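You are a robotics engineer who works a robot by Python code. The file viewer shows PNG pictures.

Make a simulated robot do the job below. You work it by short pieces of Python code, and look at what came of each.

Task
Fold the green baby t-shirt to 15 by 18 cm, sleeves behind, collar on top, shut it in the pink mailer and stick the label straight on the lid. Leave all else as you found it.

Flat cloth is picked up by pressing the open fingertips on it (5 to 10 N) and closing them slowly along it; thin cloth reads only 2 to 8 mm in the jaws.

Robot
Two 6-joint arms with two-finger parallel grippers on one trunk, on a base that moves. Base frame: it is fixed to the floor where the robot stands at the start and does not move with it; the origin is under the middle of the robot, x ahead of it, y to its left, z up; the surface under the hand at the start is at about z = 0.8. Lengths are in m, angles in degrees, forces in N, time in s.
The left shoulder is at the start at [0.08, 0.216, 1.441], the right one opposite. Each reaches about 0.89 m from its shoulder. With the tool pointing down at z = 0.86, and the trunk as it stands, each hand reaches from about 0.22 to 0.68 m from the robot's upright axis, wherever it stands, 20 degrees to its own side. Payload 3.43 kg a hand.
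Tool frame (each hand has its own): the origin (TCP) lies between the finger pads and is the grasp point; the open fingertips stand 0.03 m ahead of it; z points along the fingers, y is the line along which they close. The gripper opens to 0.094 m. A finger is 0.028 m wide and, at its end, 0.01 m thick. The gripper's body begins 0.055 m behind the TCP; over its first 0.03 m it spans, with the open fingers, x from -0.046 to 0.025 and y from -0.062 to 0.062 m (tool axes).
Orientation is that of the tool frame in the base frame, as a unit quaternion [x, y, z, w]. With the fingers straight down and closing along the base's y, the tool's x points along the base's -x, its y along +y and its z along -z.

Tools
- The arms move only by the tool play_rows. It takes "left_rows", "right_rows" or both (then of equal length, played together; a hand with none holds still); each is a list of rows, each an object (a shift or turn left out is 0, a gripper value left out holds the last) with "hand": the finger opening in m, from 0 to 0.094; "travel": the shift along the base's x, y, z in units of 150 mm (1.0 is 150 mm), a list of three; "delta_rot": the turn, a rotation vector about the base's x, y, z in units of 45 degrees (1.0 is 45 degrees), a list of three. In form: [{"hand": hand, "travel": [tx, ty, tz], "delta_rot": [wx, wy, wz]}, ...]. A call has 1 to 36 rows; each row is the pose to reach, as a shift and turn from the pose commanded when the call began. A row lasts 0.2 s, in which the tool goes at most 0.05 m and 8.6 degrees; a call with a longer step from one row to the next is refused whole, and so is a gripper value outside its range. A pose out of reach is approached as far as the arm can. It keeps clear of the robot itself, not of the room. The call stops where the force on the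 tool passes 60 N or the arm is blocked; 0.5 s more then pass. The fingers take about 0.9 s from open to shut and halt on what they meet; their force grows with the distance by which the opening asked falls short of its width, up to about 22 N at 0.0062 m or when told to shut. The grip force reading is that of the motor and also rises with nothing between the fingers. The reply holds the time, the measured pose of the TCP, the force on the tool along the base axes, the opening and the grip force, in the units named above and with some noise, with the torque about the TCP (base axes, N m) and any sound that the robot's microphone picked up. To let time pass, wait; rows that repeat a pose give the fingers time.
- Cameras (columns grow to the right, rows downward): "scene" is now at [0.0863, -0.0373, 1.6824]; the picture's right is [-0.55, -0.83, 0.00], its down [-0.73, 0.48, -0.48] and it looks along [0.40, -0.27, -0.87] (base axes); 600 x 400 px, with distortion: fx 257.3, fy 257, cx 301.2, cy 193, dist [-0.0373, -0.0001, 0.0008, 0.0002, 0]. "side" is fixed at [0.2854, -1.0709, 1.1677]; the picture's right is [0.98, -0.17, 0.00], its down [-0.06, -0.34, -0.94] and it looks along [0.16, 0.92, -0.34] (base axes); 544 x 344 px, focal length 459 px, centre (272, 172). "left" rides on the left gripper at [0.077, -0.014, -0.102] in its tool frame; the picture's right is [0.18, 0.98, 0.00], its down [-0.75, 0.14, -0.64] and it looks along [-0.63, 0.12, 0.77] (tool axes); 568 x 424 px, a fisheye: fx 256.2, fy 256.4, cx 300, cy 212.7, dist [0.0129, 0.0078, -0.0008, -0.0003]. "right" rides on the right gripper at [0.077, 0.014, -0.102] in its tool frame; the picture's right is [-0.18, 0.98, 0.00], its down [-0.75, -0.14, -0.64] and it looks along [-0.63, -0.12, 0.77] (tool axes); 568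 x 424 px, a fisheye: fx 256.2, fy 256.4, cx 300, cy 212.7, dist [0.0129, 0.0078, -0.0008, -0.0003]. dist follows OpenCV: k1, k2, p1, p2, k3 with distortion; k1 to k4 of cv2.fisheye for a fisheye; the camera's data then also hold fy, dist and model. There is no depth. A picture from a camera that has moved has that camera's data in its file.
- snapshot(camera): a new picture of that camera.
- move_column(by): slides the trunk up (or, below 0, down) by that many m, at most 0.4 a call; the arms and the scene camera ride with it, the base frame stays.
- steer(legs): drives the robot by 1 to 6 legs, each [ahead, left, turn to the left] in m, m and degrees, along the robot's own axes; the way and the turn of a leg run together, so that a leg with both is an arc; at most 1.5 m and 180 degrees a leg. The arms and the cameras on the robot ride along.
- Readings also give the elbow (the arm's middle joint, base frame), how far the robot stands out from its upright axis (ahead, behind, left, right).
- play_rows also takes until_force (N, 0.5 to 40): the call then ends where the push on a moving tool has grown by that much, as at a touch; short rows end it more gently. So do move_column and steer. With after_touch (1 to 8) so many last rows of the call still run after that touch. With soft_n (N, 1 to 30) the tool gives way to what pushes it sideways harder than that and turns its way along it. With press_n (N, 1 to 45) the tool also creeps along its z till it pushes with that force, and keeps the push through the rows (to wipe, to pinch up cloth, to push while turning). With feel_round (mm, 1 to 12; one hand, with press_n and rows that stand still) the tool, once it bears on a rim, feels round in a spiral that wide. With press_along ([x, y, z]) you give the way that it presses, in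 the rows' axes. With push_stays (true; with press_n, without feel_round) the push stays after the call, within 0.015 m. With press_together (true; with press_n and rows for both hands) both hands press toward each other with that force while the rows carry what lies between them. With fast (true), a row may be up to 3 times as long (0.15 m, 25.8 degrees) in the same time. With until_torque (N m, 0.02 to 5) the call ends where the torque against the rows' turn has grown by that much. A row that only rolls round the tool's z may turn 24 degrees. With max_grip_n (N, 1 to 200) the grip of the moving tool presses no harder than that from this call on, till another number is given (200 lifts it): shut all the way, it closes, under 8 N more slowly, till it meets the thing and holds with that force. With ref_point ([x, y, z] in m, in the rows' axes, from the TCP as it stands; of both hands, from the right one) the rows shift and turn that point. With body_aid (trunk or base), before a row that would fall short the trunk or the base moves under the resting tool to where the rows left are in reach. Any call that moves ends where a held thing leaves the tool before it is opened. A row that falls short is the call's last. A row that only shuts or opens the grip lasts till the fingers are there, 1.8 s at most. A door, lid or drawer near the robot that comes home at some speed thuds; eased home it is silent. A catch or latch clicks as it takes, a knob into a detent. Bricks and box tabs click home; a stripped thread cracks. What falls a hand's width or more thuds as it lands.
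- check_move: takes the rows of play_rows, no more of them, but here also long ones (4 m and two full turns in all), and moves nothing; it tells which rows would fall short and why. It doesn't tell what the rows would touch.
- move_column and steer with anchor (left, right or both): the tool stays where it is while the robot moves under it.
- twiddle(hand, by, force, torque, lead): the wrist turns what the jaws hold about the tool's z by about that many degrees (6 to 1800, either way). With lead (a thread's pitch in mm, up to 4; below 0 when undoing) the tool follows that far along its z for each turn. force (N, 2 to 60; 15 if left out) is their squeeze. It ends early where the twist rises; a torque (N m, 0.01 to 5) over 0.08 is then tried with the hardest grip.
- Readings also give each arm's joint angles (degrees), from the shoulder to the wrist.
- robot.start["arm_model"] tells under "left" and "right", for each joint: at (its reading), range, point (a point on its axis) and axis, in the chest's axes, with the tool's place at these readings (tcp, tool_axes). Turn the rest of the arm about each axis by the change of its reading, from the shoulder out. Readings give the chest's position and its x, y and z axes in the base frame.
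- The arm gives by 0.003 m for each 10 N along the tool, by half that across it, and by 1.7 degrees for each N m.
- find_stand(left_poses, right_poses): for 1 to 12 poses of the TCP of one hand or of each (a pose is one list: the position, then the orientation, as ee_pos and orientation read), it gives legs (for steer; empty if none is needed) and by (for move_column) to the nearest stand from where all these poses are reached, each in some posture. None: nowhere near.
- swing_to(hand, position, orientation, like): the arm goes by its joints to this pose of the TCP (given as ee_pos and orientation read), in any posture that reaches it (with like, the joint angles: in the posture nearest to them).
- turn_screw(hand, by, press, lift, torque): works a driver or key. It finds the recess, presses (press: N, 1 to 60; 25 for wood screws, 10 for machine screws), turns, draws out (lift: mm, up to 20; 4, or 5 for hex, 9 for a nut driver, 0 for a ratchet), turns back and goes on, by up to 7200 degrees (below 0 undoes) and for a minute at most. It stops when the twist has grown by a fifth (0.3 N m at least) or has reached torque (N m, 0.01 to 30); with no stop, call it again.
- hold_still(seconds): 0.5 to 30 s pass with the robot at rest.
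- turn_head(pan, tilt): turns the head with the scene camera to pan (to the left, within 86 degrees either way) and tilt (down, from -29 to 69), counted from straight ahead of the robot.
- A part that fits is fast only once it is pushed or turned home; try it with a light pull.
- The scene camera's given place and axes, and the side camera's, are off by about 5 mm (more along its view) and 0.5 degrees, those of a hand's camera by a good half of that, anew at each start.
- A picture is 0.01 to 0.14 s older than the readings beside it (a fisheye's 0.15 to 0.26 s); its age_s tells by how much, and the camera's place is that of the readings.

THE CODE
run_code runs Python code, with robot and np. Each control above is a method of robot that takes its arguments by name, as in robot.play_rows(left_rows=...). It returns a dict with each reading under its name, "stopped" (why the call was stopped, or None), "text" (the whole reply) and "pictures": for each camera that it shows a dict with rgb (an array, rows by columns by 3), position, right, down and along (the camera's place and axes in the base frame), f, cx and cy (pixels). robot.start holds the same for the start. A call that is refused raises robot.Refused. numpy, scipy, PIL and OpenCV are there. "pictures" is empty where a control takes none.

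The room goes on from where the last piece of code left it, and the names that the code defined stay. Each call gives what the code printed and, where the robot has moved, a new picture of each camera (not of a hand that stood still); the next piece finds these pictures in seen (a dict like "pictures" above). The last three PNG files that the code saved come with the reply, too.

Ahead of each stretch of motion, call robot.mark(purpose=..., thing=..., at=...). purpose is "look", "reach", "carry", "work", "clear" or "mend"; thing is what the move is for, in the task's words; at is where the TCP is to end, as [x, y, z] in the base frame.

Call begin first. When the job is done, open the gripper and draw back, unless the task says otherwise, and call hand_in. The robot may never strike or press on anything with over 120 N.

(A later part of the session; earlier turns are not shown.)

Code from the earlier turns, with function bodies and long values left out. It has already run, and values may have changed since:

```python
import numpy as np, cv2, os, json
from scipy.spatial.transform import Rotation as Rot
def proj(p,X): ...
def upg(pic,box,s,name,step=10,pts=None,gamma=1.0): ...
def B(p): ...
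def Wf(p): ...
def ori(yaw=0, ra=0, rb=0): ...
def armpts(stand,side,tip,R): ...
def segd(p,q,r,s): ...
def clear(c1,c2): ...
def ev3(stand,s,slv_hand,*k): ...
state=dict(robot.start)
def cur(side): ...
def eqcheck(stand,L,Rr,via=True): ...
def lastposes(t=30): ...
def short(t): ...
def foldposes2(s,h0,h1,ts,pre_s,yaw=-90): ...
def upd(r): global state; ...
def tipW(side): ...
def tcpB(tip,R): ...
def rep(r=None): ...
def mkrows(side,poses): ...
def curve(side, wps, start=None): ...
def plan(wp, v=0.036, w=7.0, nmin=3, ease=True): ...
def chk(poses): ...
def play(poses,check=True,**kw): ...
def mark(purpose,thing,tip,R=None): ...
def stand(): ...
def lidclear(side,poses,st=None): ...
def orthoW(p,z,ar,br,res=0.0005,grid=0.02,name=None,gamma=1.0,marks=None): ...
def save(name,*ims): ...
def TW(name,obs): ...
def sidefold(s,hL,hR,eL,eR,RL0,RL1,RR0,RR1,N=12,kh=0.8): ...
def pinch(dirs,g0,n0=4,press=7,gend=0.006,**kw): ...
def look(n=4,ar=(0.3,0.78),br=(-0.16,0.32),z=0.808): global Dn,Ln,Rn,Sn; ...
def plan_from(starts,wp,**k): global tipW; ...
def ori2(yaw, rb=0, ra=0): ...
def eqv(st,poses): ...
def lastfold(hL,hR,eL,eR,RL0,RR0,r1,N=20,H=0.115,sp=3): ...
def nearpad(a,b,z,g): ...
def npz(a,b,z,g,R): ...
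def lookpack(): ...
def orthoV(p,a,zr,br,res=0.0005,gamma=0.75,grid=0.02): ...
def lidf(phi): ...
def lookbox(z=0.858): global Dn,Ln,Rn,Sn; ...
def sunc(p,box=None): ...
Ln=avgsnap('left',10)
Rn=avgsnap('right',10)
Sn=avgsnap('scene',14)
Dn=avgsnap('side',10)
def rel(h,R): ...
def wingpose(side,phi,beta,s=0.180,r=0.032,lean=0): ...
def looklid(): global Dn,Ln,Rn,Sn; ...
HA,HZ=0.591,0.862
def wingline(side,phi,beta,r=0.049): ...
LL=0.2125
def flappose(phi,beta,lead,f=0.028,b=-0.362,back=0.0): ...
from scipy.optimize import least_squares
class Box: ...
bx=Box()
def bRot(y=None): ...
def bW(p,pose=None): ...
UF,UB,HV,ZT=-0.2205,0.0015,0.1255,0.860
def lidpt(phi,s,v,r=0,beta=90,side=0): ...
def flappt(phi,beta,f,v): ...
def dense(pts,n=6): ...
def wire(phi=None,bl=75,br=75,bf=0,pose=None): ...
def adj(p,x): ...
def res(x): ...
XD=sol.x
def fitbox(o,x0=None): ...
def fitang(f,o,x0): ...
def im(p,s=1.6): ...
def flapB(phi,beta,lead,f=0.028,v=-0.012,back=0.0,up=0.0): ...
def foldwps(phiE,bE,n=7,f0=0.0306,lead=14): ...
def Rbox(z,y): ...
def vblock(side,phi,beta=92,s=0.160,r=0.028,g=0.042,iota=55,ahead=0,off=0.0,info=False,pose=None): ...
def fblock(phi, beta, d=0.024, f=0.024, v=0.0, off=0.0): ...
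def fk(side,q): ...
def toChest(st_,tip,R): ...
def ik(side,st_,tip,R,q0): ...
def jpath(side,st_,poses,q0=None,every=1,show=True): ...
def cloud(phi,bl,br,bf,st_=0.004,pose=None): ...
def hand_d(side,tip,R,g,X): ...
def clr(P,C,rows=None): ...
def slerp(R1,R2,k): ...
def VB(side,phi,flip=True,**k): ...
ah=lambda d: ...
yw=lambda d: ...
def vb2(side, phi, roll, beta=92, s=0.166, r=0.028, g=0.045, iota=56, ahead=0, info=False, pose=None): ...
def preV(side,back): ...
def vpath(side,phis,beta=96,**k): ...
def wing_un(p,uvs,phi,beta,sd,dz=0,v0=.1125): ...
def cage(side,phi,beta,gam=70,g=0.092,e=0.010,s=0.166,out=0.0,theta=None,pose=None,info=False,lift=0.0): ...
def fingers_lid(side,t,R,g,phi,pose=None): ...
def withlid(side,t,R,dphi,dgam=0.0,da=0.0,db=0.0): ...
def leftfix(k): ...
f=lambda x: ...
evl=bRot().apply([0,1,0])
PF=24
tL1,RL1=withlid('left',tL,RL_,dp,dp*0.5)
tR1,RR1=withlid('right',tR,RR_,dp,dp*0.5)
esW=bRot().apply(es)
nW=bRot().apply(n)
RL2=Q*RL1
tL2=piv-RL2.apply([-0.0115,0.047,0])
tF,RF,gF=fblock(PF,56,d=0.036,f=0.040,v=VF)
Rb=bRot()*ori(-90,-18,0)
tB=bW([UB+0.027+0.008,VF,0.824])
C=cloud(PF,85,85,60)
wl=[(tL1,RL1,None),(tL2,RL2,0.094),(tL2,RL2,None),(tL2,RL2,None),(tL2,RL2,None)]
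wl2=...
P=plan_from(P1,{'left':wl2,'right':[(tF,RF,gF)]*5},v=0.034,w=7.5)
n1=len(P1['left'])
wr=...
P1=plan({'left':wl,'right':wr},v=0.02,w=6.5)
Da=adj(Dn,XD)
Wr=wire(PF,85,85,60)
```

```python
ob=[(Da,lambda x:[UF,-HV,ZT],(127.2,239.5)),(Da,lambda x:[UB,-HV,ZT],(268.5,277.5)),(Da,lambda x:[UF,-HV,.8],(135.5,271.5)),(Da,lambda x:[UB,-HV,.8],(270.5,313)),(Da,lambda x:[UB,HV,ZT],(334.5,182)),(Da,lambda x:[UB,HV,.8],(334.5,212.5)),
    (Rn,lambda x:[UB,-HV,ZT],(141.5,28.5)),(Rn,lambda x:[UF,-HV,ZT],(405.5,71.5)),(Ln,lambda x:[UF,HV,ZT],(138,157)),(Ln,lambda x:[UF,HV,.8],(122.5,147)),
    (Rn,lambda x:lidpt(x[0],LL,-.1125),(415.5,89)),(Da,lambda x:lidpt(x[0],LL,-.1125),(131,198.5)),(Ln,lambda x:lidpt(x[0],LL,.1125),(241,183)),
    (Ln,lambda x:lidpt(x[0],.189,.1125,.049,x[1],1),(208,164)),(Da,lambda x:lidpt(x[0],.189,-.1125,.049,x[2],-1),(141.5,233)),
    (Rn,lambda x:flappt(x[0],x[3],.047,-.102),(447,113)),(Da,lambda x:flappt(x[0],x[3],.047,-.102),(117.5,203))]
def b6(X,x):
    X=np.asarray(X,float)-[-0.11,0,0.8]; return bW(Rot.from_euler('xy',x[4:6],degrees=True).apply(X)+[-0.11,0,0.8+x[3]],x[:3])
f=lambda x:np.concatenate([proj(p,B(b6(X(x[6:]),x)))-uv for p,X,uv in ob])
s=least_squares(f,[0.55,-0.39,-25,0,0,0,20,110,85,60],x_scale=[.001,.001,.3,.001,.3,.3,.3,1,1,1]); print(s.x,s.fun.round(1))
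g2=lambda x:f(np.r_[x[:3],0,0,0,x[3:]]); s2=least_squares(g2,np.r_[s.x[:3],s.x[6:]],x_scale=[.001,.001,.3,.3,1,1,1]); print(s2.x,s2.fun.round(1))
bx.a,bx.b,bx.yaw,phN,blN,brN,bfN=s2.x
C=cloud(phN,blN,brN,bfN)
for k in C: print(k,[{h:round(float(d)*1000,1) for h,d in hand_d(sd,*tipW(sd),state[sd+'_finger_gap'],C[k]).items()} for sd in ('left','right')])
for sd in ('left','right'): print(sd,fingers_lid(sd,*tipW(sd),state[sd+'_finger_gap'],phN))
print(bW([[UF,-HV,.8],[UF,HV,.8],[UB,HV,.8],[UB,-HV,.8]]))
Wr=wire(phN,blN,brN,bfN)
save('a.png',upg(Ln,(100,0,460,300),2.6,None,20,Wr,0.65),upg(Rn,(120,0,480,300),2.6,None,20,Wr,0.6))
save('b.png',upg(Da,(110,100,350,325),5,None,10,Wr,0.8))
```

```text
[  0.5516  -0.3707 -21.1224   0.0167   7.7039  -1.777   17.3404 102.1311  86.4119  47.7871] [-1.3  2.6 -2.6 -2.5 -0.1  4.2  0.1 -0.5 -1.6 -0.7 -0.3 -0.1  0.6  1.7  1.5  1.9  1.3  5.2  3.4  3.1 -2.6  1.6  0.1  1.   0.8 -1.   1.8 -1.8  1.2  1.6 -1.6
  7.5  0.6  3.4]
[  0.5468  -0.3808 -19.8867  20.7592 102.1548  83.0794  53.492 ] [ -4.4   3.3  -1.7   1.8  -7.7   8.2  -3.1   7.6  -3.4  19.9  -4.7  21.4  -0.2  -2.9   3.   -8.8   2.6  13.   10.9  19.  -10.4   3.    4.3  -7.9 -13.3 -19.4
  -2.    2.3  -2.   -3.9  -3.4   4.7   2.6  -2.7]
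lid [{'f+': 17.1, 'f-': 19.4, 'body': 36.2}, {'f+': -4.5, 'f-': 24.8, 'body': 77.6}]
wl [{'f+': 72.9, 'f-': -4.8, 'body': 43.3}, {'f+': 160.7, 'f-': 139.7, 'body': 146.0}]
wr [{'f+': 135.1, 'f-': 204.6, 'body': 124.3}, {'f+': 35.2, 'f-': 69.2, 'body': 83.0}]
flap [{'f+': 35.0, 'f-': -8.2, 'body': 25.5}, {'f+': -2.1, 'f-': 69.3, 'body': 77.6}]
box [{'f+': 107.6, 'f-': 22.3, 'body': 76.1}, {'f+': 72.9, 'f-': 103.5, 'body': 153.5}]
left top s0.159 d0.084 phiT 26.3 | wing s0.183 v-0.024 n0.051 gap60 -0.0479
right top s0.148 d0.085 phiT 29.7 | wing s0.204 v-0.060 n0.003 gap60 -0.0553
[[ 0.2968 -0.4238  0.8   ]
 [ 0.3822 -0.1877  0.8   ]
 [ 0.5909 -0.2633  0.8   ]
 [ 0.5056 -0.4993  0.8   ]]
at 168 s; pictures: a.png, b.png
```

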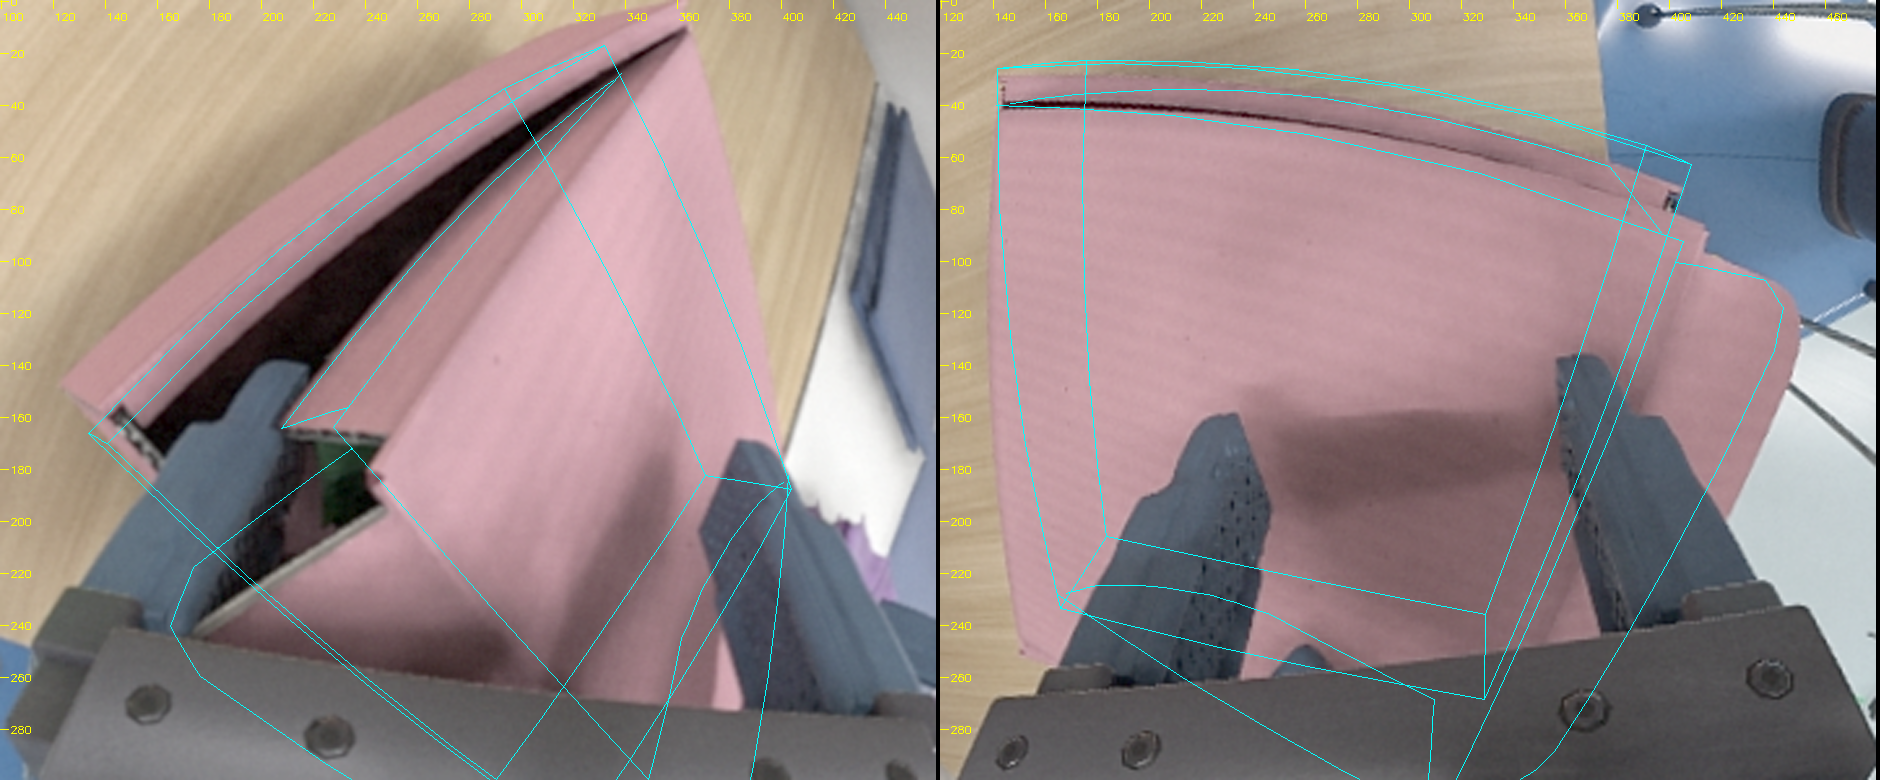

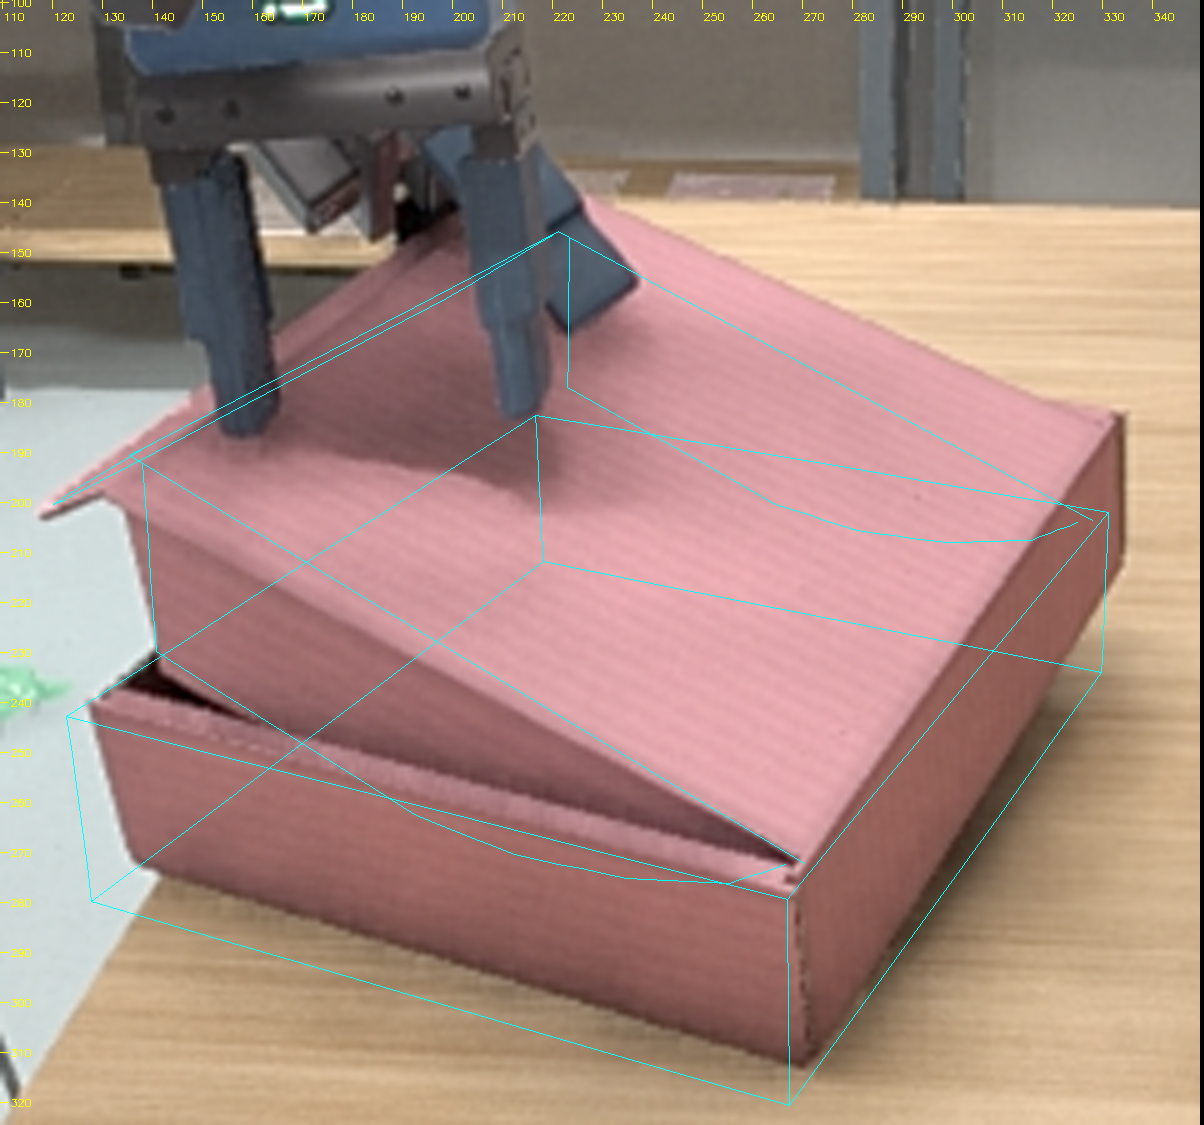

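```python
ob2=[o for i,o in enumerate(ob) if i not in (15,)]+[(Ln,lambda x:[UB,HV,ZT],(362,-3))][:0]+[(Ln,lambda x:lidpt(x[0],0,.1125),(364,12)),(Rn,lambda x:lidpt(x[0],0,.1125),(151,250)),(Rn,lambda x:lidpt(x[0],0,-.1125),(143,42))]
f=lambda x:np.concatenate([proj(p,B(b6(X(x[6:]),x)))-uv for p,X,uv in ob2])
s6=least_squares(f,s.x,x_scale=[.001,.001,.3,.001,.3,.3,.3,1,1,1],loss='soft_l1'); X6=s6.x; print(X6,s6.fun.round(1))
C0=cloud(X6[6],X6[7],X6[8],X6[9],pose=(0,0,0)); C6={k:b6(v,X6) for k,v in C0.items()}
for k in C6: print(k,[{h:round(float(d)*1000,1) for h,d in hand_d(sd,*tipW(sd),state[sd+'_finger_gap'],C6[k]).items()} for sd in ('left','right')])
print('bottom corners',b6([[UF,-HV,.8],[UF,HV,.8],[UB,HV,.8],[UB,-HV,.8]],X6))
def inv6(Pw,x):
    q=bRot(x[2]).inv().apply(np.asarray(Pw)-[x[0],x[1],0])-[-0.11,0,0.8+x[3]]; return Rot.from_euler('xy',x[4:6],degrees=True).inv().apply(q)+[-0.11,0,0.8]
for sd,sg in (('left',1),('right',-1)):
    t,R=tipW(sd); g=state[sd+'_finger_gap']
    for sn in (sg,-sg):
        pts=np.array([t+R.apply([u,sn*(g/2+k),0]) for u in (-.0125,.0125) for k in (0,.01)]); print(sd,'top' if sn==sg else 'outer'); print(np.c_[inv6(pts,X6),pts])
Wr=[B(b6(Wf(l),X6)) for l in wire(X6[6],X6[7],X6[8],X6[9],pose=(0,0,0))]
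save('a.png',upg(Ln,(100,0,460,300),2.6,None,20,Wr,0.65),upg(Rn,(120,0,480,300),2.6,None,20,Wr,0.6))
```

```text
[  0.5515  -0.37   -21.1068   0.016    7.7406  -1.877   17.7159 102.3769  85.5699  42.8765] [-1.2  3.  -2.7 -2.4  0.1  4.5  0.1 -0.5 -1.8 -0.7 -0.5 -0.   1.4  2.3  1.5  2.6 -0.3  5.3  2.4  3.  -2.3  2.4  0.1  0.6  0.3 -0.8  1.2 -1.2  0.8  1.4 -1.1
  0.5  1.5  4.3  1.8 -2.  -1.4  3.4]
lid [{'f+': 9.3, 'f-': 27.4, 'body': 21.7}, {'f+': 1.6, 'f-': 23.6, 'body': 79.3}]
wl [{'f+': 66.1, 'f-': -1.5, 'body': 28.8}, {'f+': 160.8, 'f-': 135.9, 'body': 133.5}]
wr [{'f+': 137.7, 'f-': 197.8, 'body': 129.1}, {'f+': 36.6, 'f-': 72.1, 'body': 94.6}]
flap [{'f+': 35.7, 'f-': -6.5, 'body': 6.9}, {'f+': 5.7, 'f-': 77.3, 'body': 79.3}]
box [{'f+': 93.5, 'f-': 3.1, 'body': 57.2}, {'f+': 70.1, 'f-': 99.4, 'body': 145.8}]
bottom corners [[ 0.3015 -0.4068  0.7955]
 [ 0.3901 -0.1744  0.8292]
 [ 0.5971 -0.2543  0.8365]
 [ 0.5085 -0.4867  0.8027]]
left top
[[-0.1399  0.0288  0.9159  0.422  -0.3062  0.9336]
 [-0.1346  0.0233  0.9224  0.4245 -0.3139  0.9395]
 [-0.1279  0.0494  0.9235  0.4398 -0.2922  0.9443]
 [-0.1226  0.0439  0.93    0.4423 -0.2999  0.9502]]
left outer
[[-0.1898  0.0801  0.8548  0.3984 -0.2337  0.8784]
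 [-0.1951  0.0856  0.8483  0.3959 -0.226   0.8725]
 [-0.1778  0.1007  0.8624  0.4162 -0.2198  0.8891]
 [-0.1831  0.1062  0.8559  0.4137 -0.2121  0.8832]]
right top
[[-0.1254 -0.0245  0.9264  0.4159 -0.3619  0.9374]
 [-0.1162 -0.0207  0.9265  0.4258 -0.3617  0.9383]
 [-0.1159 -0.0474  0.9296  0.4164 -0.3869  0.9378]
 [-0.1066 -0.0436  0.9297  0.4264 -0.3867  0.9387]]
right outer
[[-0.1881 -0.0506  0.9259  0.3483 -0.3635  0.9313]
 [-0.1973 -0.0545  0.9258  0.3383 -0.3637  0.9304]
 [-0.1785 -0.0735  0.9291  0.3488 -0.3885  0.9317]
 [-0.1878 -0.0774  0.929   0.3389 -0.3887  0.9308]]
at 168 s; pictures: a.png
```

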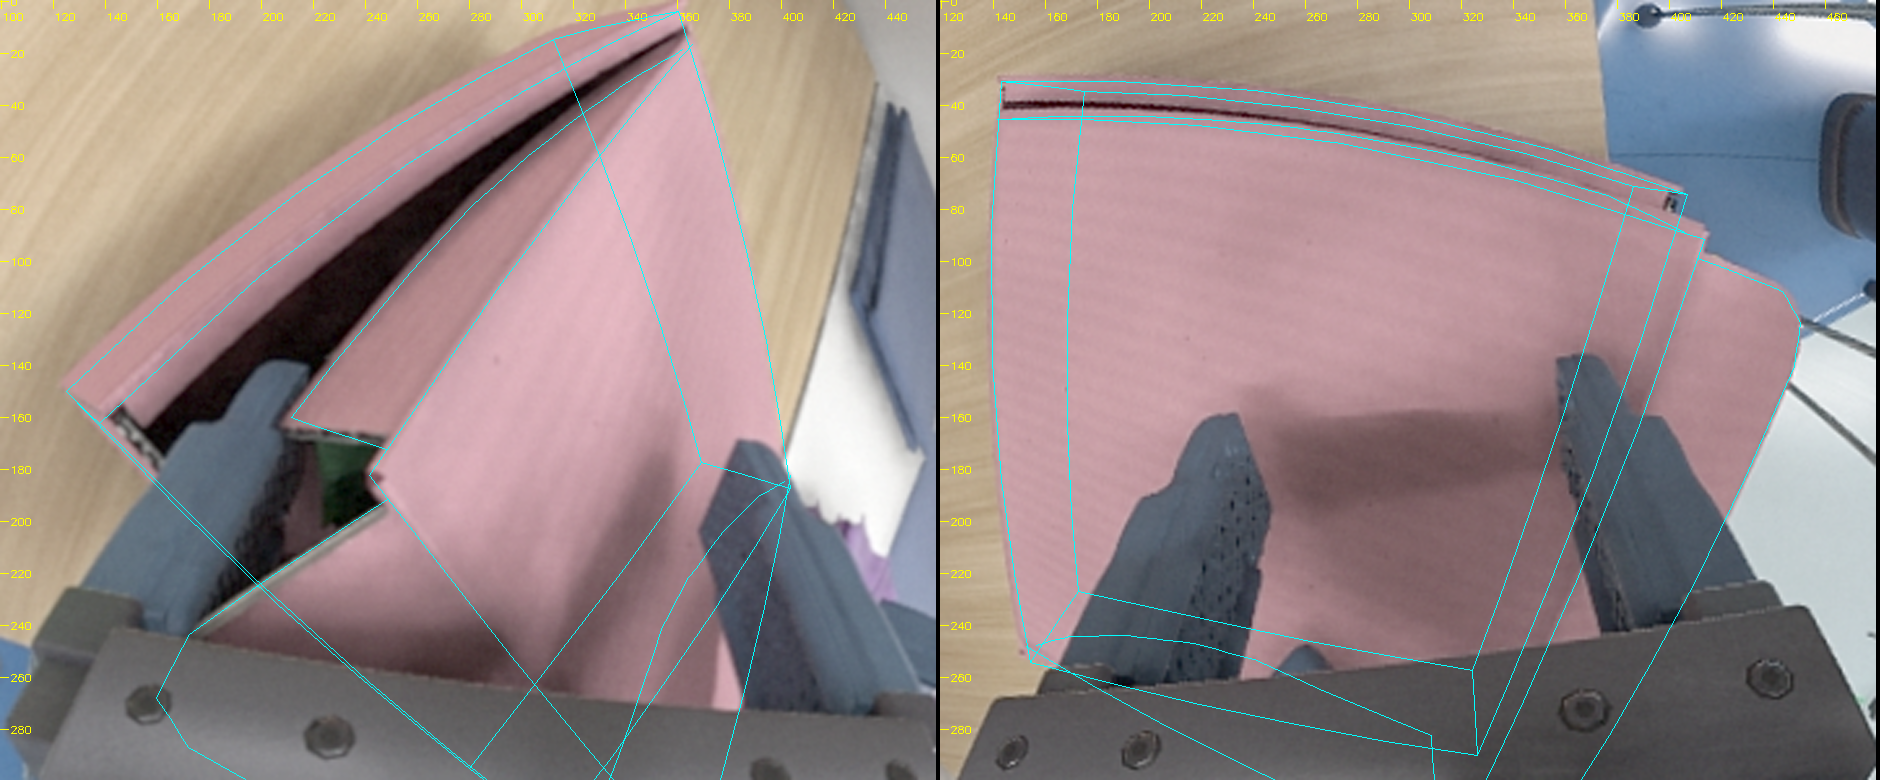

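```python
def lidframe(x,phi):
    O=b6([0,0,HZ],x); Rb_=bRot(x[2])*Rot.from_euler('xy',x[4:6],degrees=True); return O,Rb_*Rot.from_euler('y',phi,degrees=True)
O0,Q0=lidframe(X6,X6[6]); tL,RL_=tipW('left'); tR,RR_=tipW('right'); gR=state['right_finger_gap']
cR=tR+RR_.apply([0,gR/2+0.010,0]) if (RR_.apply([0,1,0])[0]<0) else tR+RR_.apply([0,-gR/2-0.010,0])
print(cR,Q0.inv().apply(cR-O0),Q0.inv().apply(tL-O0))
tgt=np.array([0.585,-0.352,-2.0]); W7={'left':[],'right':[]}
for km,kl in ((0.25,0.0),(0.55,0.02),(0.85,0.15),(1,0.55),(1,1)):
    x=X6.copy(); x[:3]=X6[:3]+(tgt-X6[:3])*km; x[4]=X6[4]*(1-kl); x[5]=X6[5]*(1-min(1,km*1.5)); x[3]=0.1255*np.sin(np.radians(x[4]))+(X6[3]-0.1255*np.sin(np.radians(X6[4])))*(1-km)
    O,Q=lidframe(x,X6[6]+(24-X6[6])*kl); D=Q*Q0.inv(); ev=bRot(x[2]).apply([0,1,0])
    W7['left'].append((O+D.apply(tL-O0)+ev*0.013*kl,D*RL_,None))
    W7['right'].append((O+D.apply(cR-O0)-(cR-tR)+np.array([0,-0.002,0.0045])*min(1,kl*2),RR_,None))
for sd in W7: print(sd,[w[0] for w in W7[sd]],W7[sd][-1][1].apply([0,0,1]))
P=plan(W7,v=0.009,w=2.6); print(len(P['left']),short(chk(P)))
print([round(float(clear(armpts(stand(),'left',*a[:2])[0],armpts(stand(),'right',*b[:2])[0])),3) for a,b in zip(P['left'],P['right'])])
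C=cloud(26,85,85,60,pose=tuple(tgt))
for k in C: print(k,[{h:round(float(d)*1000,1) for h,d in hand_d(sd,*W7[sd][-1][:2],state[sd+'_finger_gap'],C[k]).items()} for sd in ('left','right')])
```

```text
[ 0.3386 -0.3762  0.9306] [-0.2033 -0.0659  0.0037] [-0.1596  0.0648 -0.0225]
left [array([ 0.4202, -0.2702,  0.9122]), array([ 0.4229, -0.279 ,  0.9131]), array([ 0.4269, -0.2857,  0.9128]), array([ 0.4305, -0.2808,  0.91  ]), array([ 0.4329, -0.2689,  0.9064])] [ 0.6143 -0.1714 -0.7702]
right [array([ 0.3934, -0.3888,  0.9358]), array([ 0.4088, -0.4045,  0.9378]), array([ 0.4262, -0.4182,  0.9417]), array([ 0.438 , -0.4206,  0.9507]), array([ 0.4424, -0.4124,  0.9565])] [ 0.0903 -0.013  -0.9958]
12 ok
[0.044, 0.044, 0.044, 0.044, 0.044, 0.045, 0.047, 0.049, 0.055, 0.062, 0.068, 0.071]
lid [{'f+': 4.1, 'f-': 36.2, 'body': 19.9}, {'f+': 1.1, 'f-': 40.5, 'body': 81.4}]
wl [{'f+': 51.9, 'f-': 2.1, 'body': 26.6}, {'f+': 167.7, 'f-': 169.4, 'body': 158.2}]
wr [{'f+': 149.7, 'f-': 211.8, 'body': 139.0}, {'f+': 33.1, 'f-': 55.9, 'body': 88.3}]
flap [{'f+': 29.0, 'f-': 3.3, 'body': 17.5}, {'f+': 5.9, 'f-': 83.7, 'body': 81.4}]
box [{'f+': 95.1, 'f-': 14.9, 'body': 78.4}, {'f+': 99.1, 'f-': 108.5, 'body': 175.1}]
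at 168 s; pictures: scene, side
```

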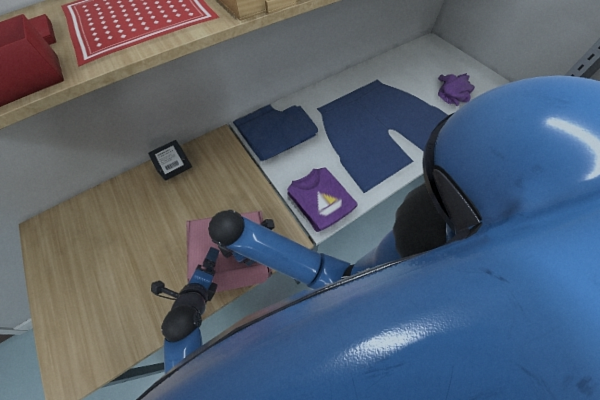

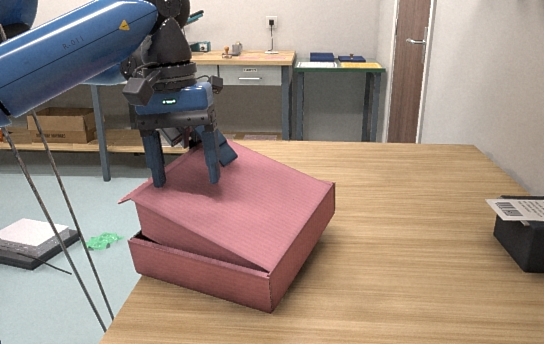

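```python
P=plan(W7,v=0.008,w=2.3); print(len(P['left']))
mark('mend','pink mailer: set it level and square again',*W7['right'][-1][:2])
r=play(P)
looklid(); Da=adj(Dn,XD); Wr=wire(26,85,85,60,pose=tuple(tgt))
save('a.png',upg(Ln,(60,0,460,300),2.3,None,20,Wr,0.65),upg(Rn,(80,0,480,300),2.3,None,20,Wr,0.6))
save('b.png',upg(Da,(120,100,360,325),5,None,10,Wr,0.8))
```

```text
14
stopped: None | clock 171.5 | ["left joints allow a turn about the tool's z of: [70.0, -270.0]", "right joints allow a turn about the tool's z of: [230.0, -100.0]"]
  left tip [ 0.4334 -0.2704  0.9078] z [ 0.62 -0.17 -0.77] gap 0.0938 gripF 0.0 F [-1.8 -0.9 -0.1]
  right tip [ 0.4438 -0.4099  0.9535] z [ 0.1  -0.   -0.99] gap 0.0683 gripF 0.1 F [ 0.7 -0.8 -1.5]
at 172 s; pictures: scene, right, left, side, a.png, b.png
```

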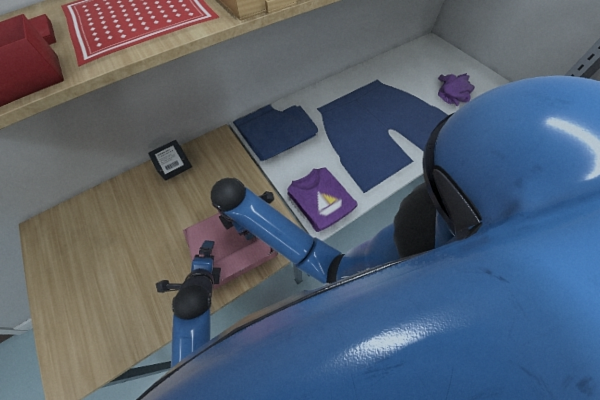

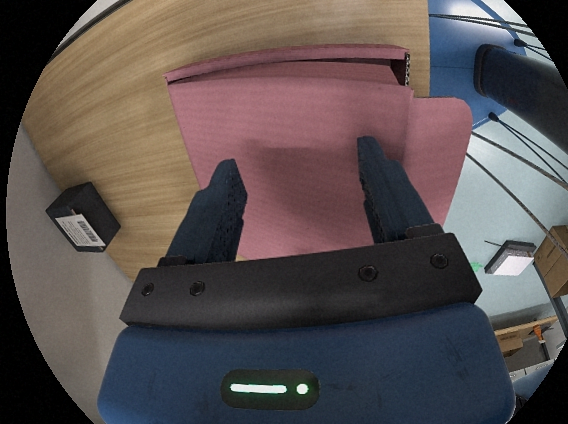

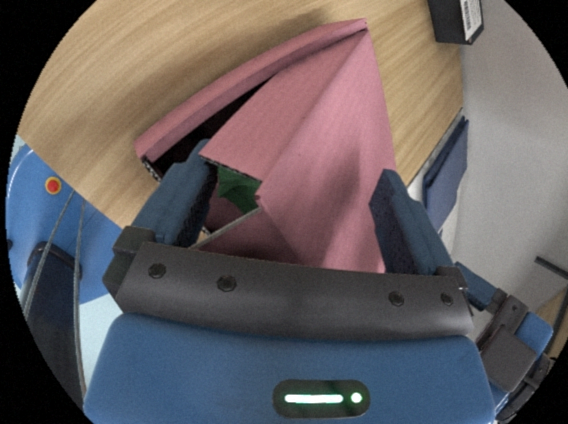

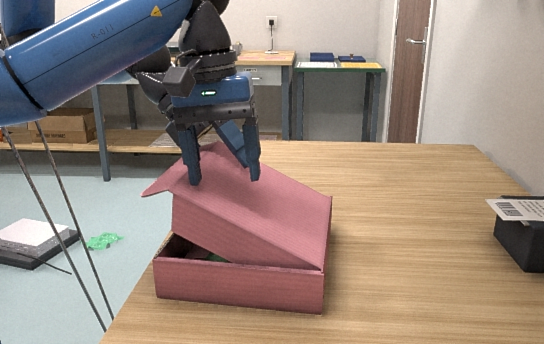

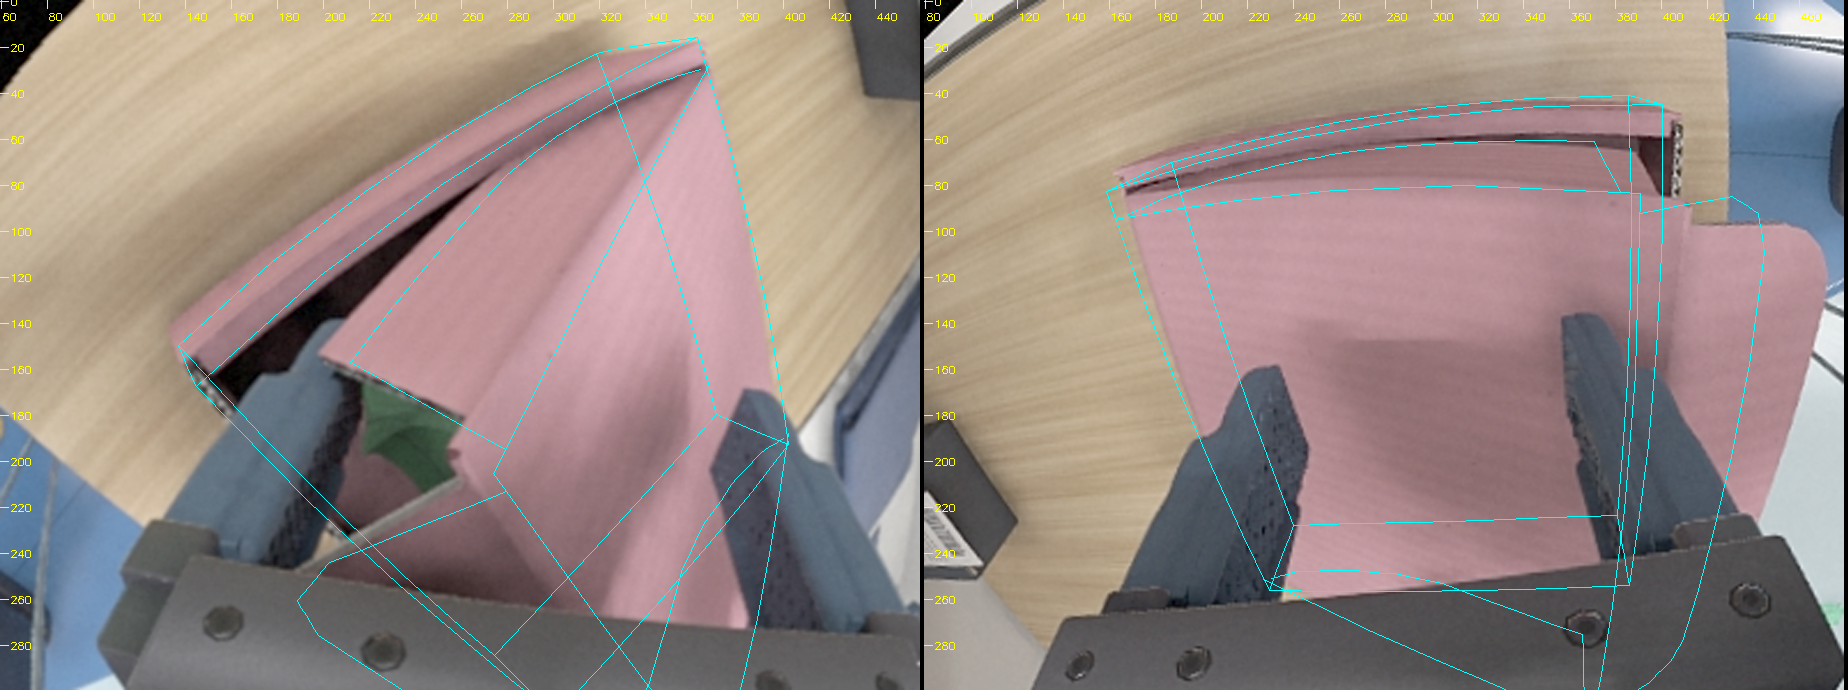

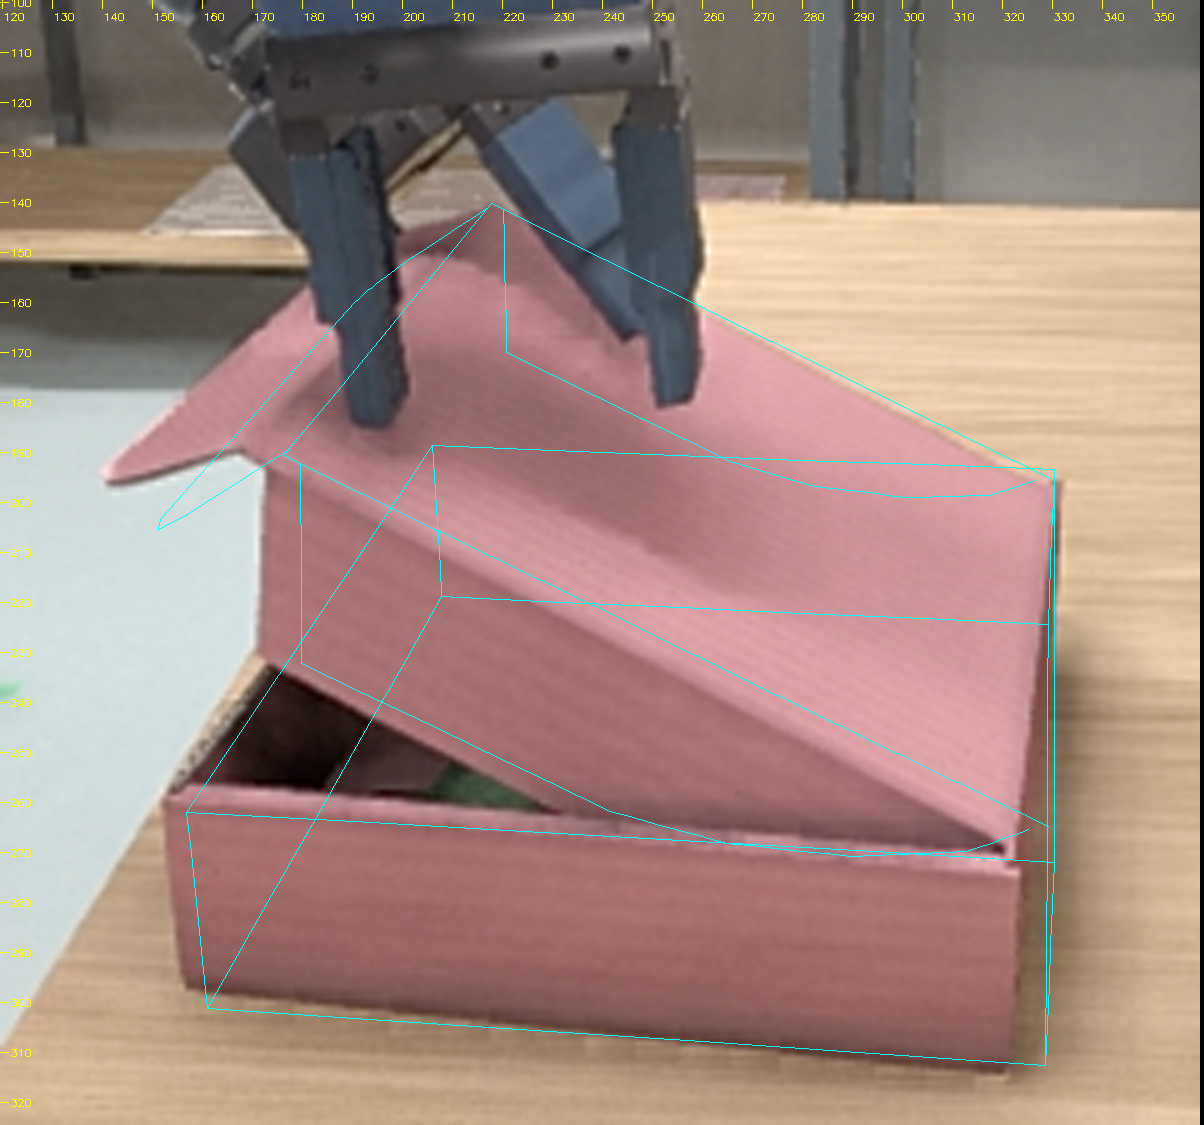

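```python
save('a.png',upg(Ln,(120,0,400,260),3.6,None,10,None,0.65),upg(Rn,(150,30,480,270),3.2,None,10,None,0.7))
ob=[(Da,lambda x:[UF,-HV,ZT],(151.5,259)),(Da,lambda x:[UB,-HV,ZT],(323,273.5)),(Da,lambda x:[UF,-HV,.8],(156.3,297)),(Da,lambda x:[UB,-HV,.8],(321,314.3)),(Da,lambda x:[UB,HV,ZT],(332,195.5)),
    (Rn,lambda x:[UB,-HV,ZT],(164,75)),(Rn,lambda x:[UF,-HV,ZT],(410,50)),(Ln,lambda x:[UF,HV,ZT],(138,156)),(Ln,lambda x:[UB,HV,ZT],(364,18)),
    (Rn,lambda x:lidpt(x[0],LL,-.1125),(413,89)),(Da,lambda x:lidpt(x[0],LL,-.1125),(167,189.5)),(Ln,lambda x:lidpt(x[0],LL,.1125),(256,196)),
    (Ln,lambda x:lidpt(x[0],.189,.1125,.049,x[1],1),(198,154)),(Da,lambda x:lidpt(x[0],.189,-.1125,.049,x[2],-1),(171,231)),
    (Rn,lambda x:flappt(x[0],x[3],.047,-.102),(468,104)),(Da,lambda x:flappt(x[0],x[3],.047,-.102),(140.5,195.5))]
f=lambda x:np.concatenate([proj(p,B(b6(X(x[6:]),x)))-uv for p,X,uv in ob])
s=least_squares(f,[0.58,-0.355,-5,0,0,0,26,85,85,45],x_scale=[.001,.001,.3,.001,.3,.3,.3,1,1,1],loss='soft_l1'); print(s.x,s.fun.round(1))
g2=lambda x:f(np.r_[x[:3],0,0,0,x[3:]]); s2=least_squares(g2,np.r_[s.x[:3],s.x[6:]],x_scale=[.001,.001,.3,.3,1,1,1],loss='soft_l1'); print(s2.x,s2.fun.round(1))
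bx.a,bx.b,bx.yaw,phN,blN,brN,bfN=s2.x
C=cloud(phN,blN,brN,bfN)
for k in C: print(k,[{h:round(float(d)*1000,1) for h,d in hand_d(sd,*tipW(sd),state[sd+'_finger_gap'],C[k]).items()} for sd in ('left','right')])
for sd in ('left','right'): print(sd,fingers_lid(sd,*tipW(sd),state[sd+'_finger_gap'],phN))
```

```text
[ 0.5805 -0.3571 -4.4065 -0.0007 -0.5088 -0.6292 25.2916 85.0203 85.6045 45.5717] [-0.9  1.1 -1.1 -1.2 -0.9  2.3  0.  -0.9 -1.6 -0.7  0.4  0.8  1.6  0.4  2.1  4.6 -0.1  2.1 -1.6  1.6  1.5  1.6 -0.2  0.3  3.2 -0.8  0.6  0.5  0.1  1.8 -0.2
  2.8]
[ 0.5801 -0.3555 -4.376  24.5684 85.554  88.0062 44.0632] [-0.5  0.2 -0.9 -0.5 -0.9  1.1 -0.3 -0.6 -1.5 -1.3  1.3  1.4  1.7  1.4  1.7  4.7  0.2  1.1 -2.7  0.8  1.7  2.9 -0.1  0.6  3.2 -0.8  1.5  0.9  0.1  1.8 -0.3
  3.1]
lid [{'f+': 10.9, 'f-': 29.0, 'body': 22.0}, {'f+': 5.8, 'f-': 45.2, 'body': 81.7}]
wl [{'f+': 56.9, 'f-': 1.6, 'body': 28.7}, {'f+': 169.1, 'f-': 168.8, 'body': 160.7}]
wr [{'f+': 148.3, 'f-': 202.8, 'body': 136.0}, {'f+': 33.2, 'f-': 60.6, 'body': 87.2}]
flap [{'f+': 37.2, 'f-': -3.3, 'body': 7.3}, {'f+': 16.5, 'f-': 94.5, 'body': 81.7}]
box [{'f+': 97.6, 'f-': 17.6, 'body': 78.8}, {'f+': 96.6, 'f-': 106.7, 'body': 172.2}]
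left top s0.147 d0.073 phiT 28.1 | wing s0.177 v-0.024 n0.064 gap60 -0.0547
right top s0.129 d0.062 phiT 43.2 | wing s0.197 v-0.055 n-0.006 gap60 -0.0466
at 172 s; pictures: none, as the robot has not moved
```

```python
tL,RL_=tipW('left'); evl=bRot().apply([0,1,0]); VF=-0.035
Rb=bRot()*ori(-90,-18,0); tB=bW([UB+0.027+0.009,VF,0.824])
up=np.array([0,0,1.])
wl=[(tL+0.018*evl-0.002*up,RL_,None),(tL+0.052*evl+0.002*up,RL_,None),(tL+0.066*evl+0.06*up+[0.025,0,0],slerp(RL_,Rb,0.2),0.09),(bW([-0.01,0.07,0.96]),slerp(RL_,Rb,0.68),0.04),(tB+[0.004,0.012,0.066],slerp(RL_,Rb,0.96),0.02),(tB,Rb,0.02)]
P=plan({'left':wl},v=0.028,w=7); print(len(P['left']),short(chk(P)))
C=cloud(25.5,85,85,55); clr(P,C)
print([round(float(clear(armpts(stand(),'left',*a[:2])[0],armpts(stand(),'right',*tipW('right'))[0])),3) for a in P['left']])
jpath('left',stand(),P['left'],every=4);
```

```text
18 ok
left 0:4wl/f- 1:8lid/f+ 2:19lid/f+ 3:34wl/f- 4:37wl/f- 5:33lid/f- 6:28lid/f- 7:37lid/f- 8:51lid/f- 9:62lid/f- 10:67lid/f- 11:64lid/f- 12:57lid/f- 13:45lid/f- 14:32lid/f- 15:20box/f- 16:11box/f- 17:9box/f-
[0.079, 0.107, 0.118, 0.123, 0.127, 0.124, 0.115, 0.107, 0.1, 0.09, 0.077, 0.065, 0.059, 0.062, 0.07, 0.064, 0.058, 0.057]
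l 0 [ -23.  -24.  119.   -6.  -56. -103.] 
l 4 [  -6.  -15.  128.    6.  -81. -113.] 
l 8 [-11.   9. 105.   9. -97. -95.] 
l 12 [-16.  26.  75.  13. -92. -81.] 
l 16 [-19.  39.  36.  18. -71. -80.] 
l 17 [-19.  42.  28.  19. -66. -82.]
at 172 s; pictures: scene, side
```

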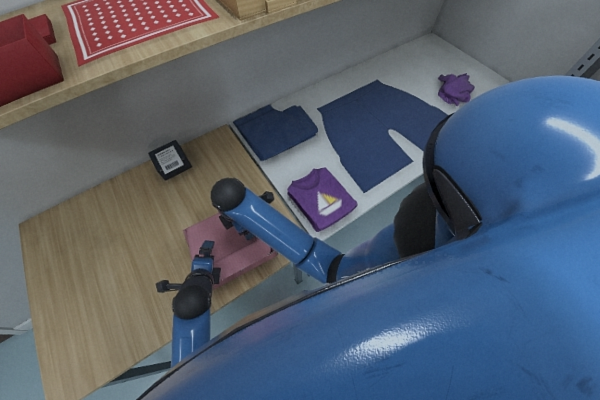

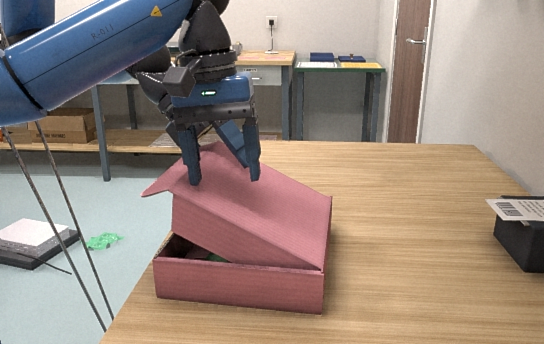

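```python
wl2=wl[:4]+[(tB+[0.004,0.008,0.062],Rb,0.02)]
P=plan({'left':wl2},v=0.026,w=7); print(len(P['left']))
mark('reach','pink mailer: back wall, as a stop',tB,Rb)
r=play(P)
looklid(); Da=adj(Dn,XD); Wr=wire(25,85,85,58)
save('a.png',upg(Ln,(60,0,460,300),2.3,None,20,Wr,0.65),upg(Rn,(80,0,480,300),2.3,None,20,Wr,0.6))
save('b.png',upg(Da,(120,100,380,325),5,None,10,Wr,0.8))
```

```text
17
stopped: None | clock 175.4 | ["left joints allow a turn about the tool's z of: [90.0, -250.0]"]
  left tip [ 0.6184 -0.3856  0.8853] z [-0.03 -0.31 -0.95] gap 0.0217 gripF 0.0 F [-1.   1.3  0.5]
  right tip [ 0.4439 -0.41    0.9532] z [ 0.1  -0.   -0.99] gap 0.0683 gripF 0.1 F [ 0.9 -1.  -1.6]
at 175 s; pictures: scene, left, side, a.png, b.png
```

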